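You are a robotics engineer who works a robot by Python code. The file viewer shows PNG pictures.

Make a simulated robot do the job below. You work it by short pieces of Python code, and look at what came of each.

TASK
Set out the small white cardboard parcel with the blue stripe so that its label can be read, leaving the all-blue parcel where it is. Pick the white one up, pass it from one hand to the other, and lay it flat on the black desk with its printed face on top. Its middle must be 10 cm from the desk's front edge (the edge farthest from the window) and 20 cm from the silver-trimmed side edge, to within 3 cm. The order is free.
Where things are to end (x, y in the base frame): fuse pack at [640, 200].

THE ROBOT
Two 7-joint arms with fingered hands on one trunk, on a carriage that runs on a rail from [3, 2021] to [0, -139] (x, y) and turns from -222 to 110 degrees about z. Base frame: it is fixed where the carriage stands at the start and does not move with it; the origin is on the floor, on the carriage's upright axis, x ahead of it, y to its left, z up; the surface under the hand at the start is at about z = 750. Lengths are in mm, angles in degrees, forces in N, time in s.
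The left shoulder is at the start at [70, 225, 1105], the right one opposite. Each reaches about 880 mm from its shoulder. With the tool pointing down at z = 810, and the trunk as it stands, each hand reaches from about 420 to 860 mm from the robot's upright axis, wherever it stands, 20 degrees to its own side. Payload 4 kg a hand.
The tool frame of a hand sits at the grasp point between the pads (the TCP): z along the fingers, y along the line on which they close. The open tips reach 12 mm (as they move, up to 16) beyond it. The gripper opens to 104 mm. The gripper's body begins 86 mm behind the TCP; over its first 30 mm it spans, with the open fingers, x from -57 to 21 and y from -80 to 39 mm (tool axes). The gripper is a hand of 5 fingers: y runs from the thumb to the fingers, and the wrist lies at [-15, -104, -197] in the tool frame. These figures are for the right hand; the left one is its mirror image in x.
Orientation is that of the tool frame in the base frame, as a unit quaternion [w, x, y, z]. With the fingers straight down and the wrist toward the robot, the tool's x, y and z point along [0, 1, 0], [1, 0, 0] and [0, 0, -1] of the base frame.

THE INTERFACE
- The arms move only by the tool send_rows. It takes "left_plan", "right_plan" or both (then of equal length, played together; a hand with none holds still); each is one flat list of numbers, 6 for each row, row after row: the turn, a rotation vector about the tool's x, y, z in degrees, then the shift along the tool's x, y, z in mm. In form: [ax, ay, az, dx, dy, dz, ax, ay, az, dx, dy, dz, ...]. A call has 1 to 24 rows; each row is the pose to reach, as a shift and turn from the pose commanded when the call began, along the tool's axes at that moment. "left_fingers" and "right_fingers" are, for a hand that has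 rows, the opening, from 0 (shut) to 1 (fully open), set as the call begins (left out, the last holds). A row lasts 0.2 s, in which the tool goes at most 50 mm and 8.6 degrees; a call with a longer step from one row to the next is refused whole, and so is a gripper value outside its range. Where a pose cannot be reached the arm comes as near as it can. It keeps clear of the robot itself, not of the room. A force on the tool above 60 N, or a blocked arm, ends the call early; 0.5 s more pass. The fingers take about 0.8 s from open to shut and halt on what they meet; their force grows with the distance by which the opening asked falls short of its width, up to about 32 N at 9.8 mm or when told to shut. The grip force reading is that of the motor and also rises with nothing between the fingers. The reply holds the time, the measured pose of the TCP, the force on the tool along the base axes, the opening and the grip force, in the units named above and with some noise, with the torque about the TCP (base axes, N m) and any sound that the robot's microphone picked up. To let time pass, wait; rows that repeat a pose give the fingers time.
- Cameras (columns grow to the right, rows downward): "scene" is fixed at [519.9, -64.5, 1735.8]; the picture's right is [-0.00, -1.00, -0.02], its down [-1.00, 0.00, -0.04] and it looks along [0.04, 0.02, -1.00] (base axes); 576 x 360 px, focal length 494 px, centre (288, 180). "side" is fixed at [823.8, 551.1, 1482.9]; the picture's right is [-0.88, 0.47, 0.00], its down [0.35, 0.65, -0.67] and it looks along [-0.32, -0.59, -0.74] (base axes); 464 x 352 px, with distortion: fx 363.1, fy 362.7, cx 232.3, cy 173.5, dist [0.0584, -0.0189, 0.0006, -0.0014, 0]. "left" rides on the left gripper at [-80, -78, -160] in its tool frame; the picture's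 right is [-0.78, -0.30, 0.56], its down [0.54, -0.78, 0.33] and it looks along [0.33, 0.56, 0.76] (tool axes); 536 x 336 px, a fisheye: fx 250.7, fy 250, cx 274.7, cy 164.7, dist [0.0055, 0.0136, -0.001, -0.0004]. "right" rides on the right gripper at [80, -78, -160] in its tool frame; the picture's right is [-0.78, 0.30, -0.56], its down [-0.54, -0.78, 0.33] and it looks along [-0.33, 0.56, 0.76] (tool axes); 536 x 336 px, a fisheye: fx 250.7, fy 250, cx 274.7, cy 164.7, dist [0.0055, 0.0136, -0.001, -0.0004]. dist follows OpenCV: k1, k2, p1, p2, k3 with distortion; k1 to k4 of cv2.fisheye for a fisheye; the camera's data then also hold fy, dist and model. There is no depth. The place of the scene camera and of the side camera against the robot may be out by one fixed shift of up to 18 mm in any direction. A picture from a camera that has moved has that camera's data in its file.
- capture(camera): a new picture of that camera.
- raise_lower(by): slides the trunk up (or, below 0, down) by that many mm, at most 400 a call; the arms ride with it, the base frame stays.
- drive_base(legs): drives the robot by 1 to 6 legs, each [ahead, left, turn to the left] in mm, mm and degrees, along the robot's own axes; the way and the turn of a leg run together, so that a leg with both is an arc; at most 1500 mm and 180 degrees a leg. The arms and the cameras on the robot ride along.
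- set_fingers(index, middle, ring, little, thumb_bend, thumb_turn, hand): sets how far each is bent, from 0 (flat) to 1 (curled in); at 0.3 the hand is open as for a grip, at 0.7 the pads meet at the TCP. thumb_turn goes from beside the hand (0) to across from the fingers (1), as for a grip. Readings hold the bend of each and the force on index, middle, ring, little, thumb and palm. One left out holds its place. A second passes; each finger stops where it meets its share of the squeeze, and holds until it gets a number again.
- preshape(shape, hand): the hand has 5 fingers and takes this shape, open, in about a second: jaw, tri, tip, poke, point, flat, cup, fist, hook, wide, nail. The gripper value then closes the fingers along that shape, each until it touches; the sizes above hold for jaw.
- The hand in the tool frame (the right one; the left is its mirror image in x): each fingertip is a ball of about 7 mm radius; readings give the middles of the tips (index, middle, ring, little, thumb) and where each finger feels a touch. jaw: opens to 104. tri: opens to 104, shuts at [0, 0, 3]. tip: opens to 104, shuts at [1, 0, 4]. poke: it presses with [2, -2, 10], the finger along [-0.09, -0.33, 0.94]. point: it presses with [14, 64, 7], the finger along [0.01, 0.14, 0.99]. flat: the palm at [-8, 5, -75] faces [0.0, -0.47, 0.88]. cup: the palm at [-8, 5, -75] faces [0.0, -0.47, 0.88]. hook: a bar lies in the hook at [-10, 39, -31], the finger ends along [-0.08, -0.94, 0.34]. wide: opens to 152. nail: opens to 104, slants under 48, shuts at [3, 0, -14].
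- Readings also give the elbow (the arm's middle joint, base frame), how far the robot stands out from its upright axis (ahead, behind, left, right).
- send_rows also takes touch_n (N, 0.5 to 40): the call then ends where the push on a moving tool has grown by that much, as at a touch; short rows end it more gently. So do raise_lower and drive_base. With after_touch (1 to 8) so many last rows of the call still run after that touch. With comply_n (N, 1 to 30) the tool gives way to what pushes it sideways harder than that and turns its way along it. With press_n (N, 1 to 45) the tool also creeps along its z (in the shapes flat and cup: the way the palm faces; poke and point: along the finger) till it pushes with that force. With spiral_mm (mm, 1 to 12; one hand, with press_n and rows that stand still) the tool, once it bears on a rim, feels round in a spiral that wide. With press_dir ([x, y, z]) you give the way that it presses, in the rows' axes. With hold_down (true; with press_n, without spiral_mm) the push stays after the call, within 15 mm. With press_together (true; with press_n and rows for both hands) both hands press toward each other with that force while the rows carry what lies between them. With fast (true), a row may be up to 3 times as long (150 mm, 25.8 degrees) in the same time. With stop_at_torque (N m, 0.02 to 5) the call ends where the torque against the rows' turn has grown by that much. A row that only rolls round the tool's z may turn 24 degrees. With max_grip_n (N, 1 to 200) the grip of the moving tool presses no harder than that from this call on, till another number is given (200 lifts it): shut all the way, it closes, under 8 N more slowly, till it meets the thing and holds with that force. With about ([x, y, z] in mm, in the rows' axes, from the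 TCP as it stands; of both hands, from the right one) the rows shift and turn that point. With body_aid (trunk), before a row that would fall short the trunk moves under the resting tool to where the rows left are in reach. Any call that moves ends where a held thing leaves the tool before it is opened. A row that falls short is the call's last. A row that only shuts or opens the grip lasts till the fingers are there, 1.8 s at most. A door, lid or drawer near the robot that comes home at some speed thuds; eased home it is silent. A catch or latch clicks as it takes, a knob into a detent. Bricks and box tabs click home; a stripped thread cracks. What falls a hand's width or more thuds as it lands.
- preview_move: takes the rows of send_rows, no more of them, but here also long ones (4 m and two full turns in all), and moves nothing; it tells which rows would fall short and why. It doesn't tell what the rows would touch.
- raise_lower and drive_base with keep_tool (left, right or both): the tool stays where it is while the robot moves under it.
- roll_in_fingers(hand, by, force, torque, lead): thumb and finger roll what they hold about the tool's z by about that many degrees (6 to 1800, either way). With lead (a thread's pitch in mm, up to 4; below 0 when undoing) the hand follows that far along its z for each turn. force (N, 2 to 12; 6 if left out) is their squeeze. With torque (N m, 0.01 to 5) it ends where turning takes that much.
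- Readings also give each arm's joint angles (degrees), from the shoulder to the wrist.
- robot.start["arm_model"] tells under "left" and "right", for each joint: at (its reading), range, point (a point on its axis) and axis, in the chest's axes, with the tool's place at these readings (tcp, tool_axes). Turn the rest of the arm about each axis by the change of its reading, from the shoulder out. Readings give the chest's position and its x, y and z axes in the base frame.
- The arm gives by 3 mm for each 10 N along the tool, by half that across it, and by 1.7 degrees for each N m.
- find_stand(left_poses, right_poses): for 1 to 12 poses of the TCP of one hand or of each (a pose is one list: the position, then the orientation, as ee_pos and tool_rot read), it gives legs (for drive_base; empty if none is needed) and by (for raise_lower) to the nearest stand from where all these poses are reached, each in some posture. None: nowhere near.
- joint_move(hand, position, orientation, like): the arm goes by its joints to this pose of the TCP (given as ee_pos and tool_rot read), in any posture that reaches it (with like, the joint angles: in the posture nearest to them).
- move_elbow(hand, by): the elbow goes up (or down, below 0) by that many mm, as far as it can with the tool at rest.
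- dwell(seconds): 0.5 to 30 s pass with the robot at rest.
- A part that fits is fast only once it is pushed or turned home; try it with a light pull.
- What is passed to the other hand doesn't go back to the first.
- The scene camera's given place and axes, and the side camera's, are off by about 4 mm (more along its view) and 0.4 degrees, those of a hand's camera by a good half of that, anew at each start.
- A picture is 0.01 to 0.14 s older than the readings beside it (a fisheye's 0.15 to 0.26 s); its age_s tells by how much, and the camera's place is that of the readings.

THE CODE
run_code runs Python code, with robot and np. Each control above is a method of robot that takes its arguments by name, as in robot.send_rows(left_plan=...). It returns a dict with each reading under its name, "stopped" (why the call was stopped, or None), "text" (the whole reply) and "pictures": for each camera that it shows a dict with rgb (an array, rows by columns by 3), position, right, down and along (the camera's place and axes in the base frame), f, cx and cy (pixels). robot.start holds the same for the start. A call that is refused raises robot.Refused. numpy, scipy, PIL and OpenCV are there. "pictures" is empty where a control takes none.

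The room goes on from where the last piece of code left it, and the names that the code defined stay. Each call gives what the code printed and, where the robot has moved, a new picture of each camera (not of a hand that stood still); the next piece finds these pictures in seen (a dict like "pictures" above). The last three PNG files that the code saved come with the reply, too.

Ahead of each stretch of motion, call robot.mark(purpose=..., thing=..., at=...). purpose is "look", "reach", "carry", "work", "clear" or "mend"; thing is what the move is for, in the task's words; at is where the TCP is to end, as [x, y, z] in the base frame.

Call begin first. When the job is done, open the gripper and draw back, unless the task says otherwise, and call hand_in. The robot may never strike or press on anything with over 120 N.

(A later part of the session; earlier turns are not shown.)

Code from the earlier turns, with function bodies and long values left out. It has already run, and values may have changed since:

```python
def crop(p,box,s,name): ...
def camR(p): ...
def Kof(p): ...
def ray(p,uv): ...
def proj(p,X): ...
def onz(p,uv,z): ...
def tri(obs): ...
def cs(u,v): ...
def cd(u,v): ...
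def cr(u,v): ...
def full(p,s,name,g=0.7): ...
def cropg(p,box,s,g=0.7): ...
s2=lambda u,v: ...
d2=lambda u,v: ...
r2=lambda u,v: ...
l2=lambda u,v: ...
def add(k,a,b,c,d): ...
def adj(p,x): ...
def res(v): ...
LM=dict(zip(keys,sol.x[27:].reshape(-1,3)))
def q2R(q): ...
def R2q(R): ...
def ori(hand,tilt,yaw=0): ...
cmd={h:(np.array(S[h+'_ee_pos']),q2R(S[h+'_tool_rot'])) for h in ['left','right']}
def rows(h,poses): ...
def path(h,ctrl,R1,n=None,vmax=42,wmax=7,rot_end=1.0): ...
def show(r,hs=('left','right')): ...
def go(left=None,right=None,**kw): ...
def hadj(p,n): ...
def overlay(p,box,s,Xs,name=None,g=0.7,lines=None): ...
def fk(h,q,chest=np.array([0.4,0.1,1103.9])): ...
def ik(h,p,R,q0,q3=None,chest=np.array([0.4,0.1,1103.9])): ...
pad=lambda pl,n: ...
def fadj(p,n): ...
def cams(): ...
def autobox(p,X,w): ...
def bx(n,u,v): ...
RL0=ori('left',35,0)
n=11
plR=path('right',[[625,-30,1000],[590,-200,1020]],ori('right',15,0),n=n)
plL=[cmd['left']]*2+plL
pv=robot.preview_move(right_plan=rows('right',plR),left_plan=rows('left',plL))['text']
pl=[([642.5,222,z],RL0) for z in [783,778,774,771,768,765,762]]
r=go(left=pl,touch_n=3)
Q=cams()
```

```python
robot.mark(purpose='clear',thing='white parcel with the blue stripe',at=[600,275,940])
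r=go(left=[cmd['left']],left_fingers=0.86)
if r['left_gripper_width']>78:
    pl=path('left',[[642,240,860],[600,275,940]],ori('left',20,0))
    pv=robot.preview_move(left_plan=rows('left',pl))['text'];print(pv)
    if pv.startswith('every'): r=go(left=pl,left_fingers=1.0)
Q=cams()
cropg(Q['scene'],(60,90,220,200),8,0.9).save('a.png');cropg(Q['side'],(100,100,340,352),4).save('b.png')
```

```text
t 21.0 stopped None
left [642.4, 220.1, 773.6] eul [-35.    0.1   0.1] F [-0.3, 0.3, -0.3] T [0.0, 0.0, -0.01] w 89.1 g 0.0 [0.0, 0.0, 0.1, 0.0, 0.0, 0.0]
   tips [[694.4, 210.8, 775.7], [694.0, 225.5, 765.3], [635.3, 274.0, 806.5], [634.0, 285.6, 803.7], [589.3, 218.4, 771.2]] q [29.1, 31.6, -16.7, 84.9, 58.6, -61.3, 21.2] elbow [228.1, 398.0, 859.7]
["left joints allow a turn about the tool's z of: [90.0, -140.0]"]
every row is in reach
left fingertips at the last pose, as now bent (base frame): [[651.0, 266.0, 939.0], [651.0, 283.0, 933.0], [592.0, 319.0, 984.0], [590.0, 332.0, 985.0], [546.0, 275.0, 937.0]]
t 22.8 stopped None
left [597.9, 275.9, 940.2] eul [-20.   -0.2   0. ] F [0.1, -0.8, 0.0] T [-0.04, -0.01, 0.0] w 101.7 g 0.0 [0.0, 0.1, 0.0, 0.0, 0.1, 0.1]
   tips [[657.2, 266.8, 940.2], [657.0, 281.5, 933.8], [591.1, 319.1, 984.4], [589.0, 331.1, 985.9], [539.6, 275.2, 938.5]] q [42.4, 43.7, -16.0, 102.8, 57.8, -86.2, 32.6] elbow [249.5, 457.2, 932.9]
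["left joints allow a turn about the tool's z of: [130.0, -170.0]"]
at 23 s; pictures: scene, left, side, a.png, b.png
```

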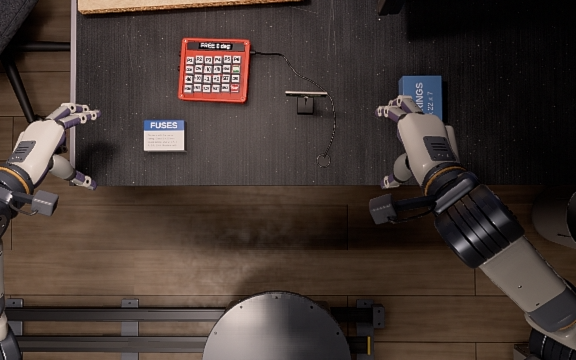

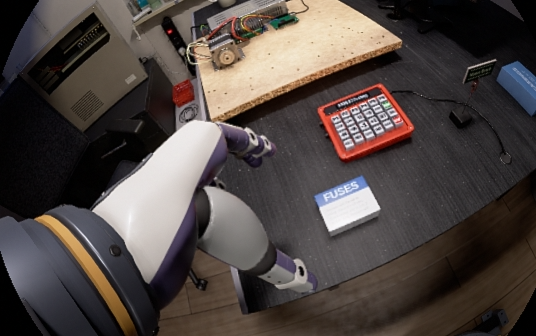

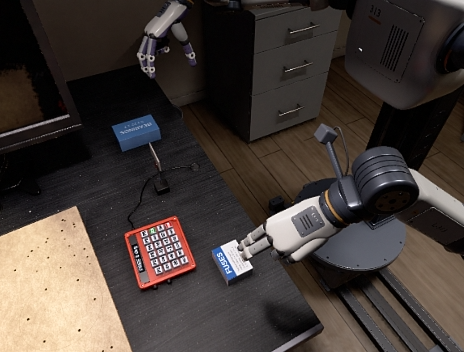

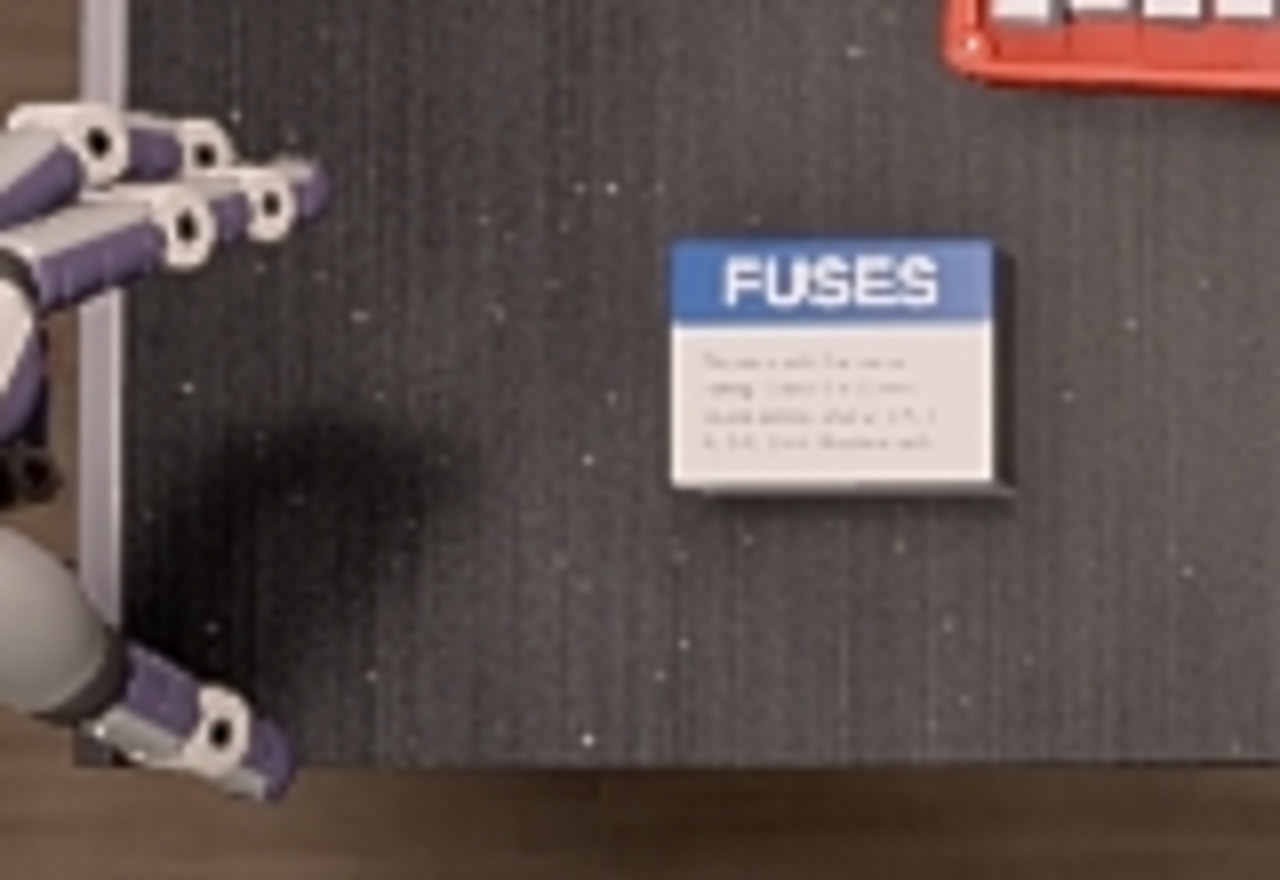

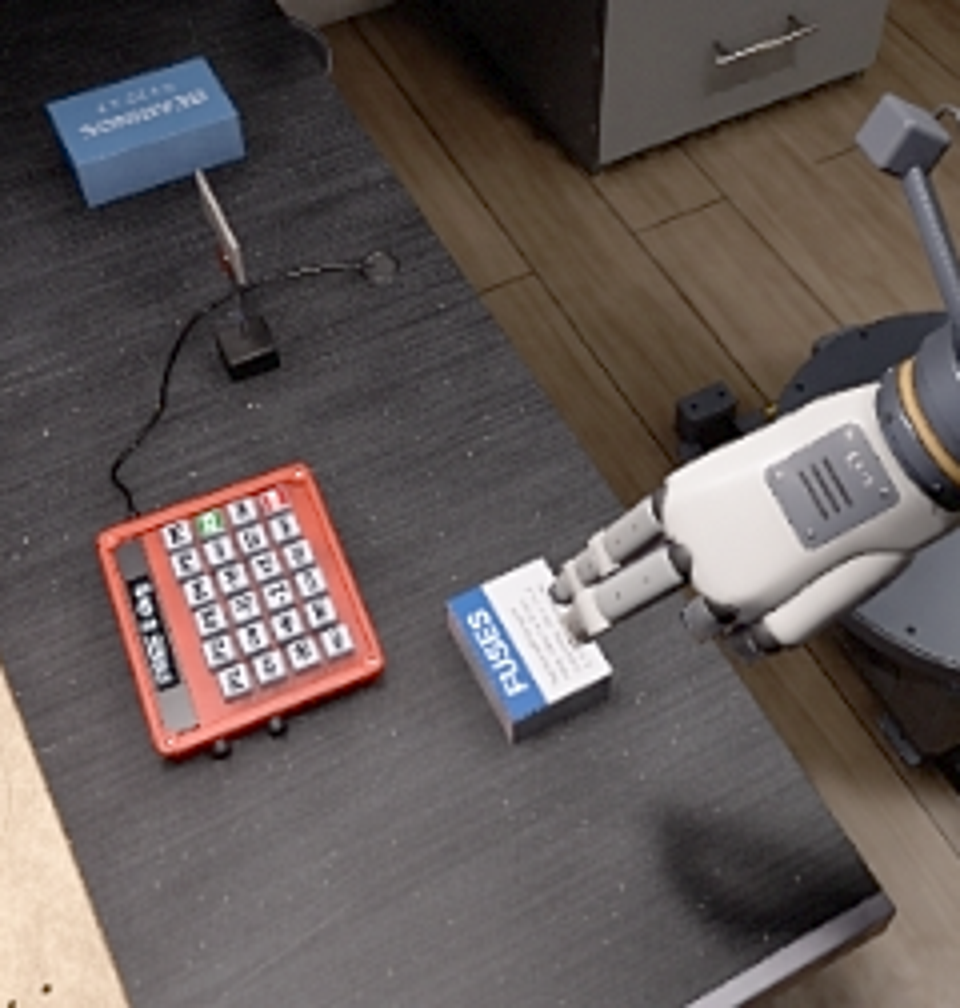

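```python
f=lambda u,v:(60+u/8-.5,90+v/8-.5)
c=np.mean([onz(Q['scene'],f(*uv),780) for uv in [(671,240),(992,239),(992,483),(671,486)]],0)
fe=onz(Q['scene'],f(860,765),750);se=onz(Q['scene'],f(78,560),750)
print('middle',c,'from front',c[0]-fe[0],'from side',se[1]-c[1])
g=lambda u,v:(100+u/4-.5,100+v/4-.5)
for k,uv in [('b far-left',(78,167)),('b far-right',(47,104)),('b near-left',(238,117))]: print(k,onz(Q['side'],g(*uv),LM[k][2])-LM[k])
```

```text
middle [641.7 198.2 780. ] from front 98.86734083711508 from side 201.2913263846661
b far-left [0.1 3.7 0. ]
b far-right [-0.8 -0.4  0. ]
b near-left [0.6 2.3 0. ]
at 23 s; pictures: none, as the robot has not moved
```

Request:
hand_in()

```text
Handed in.
```

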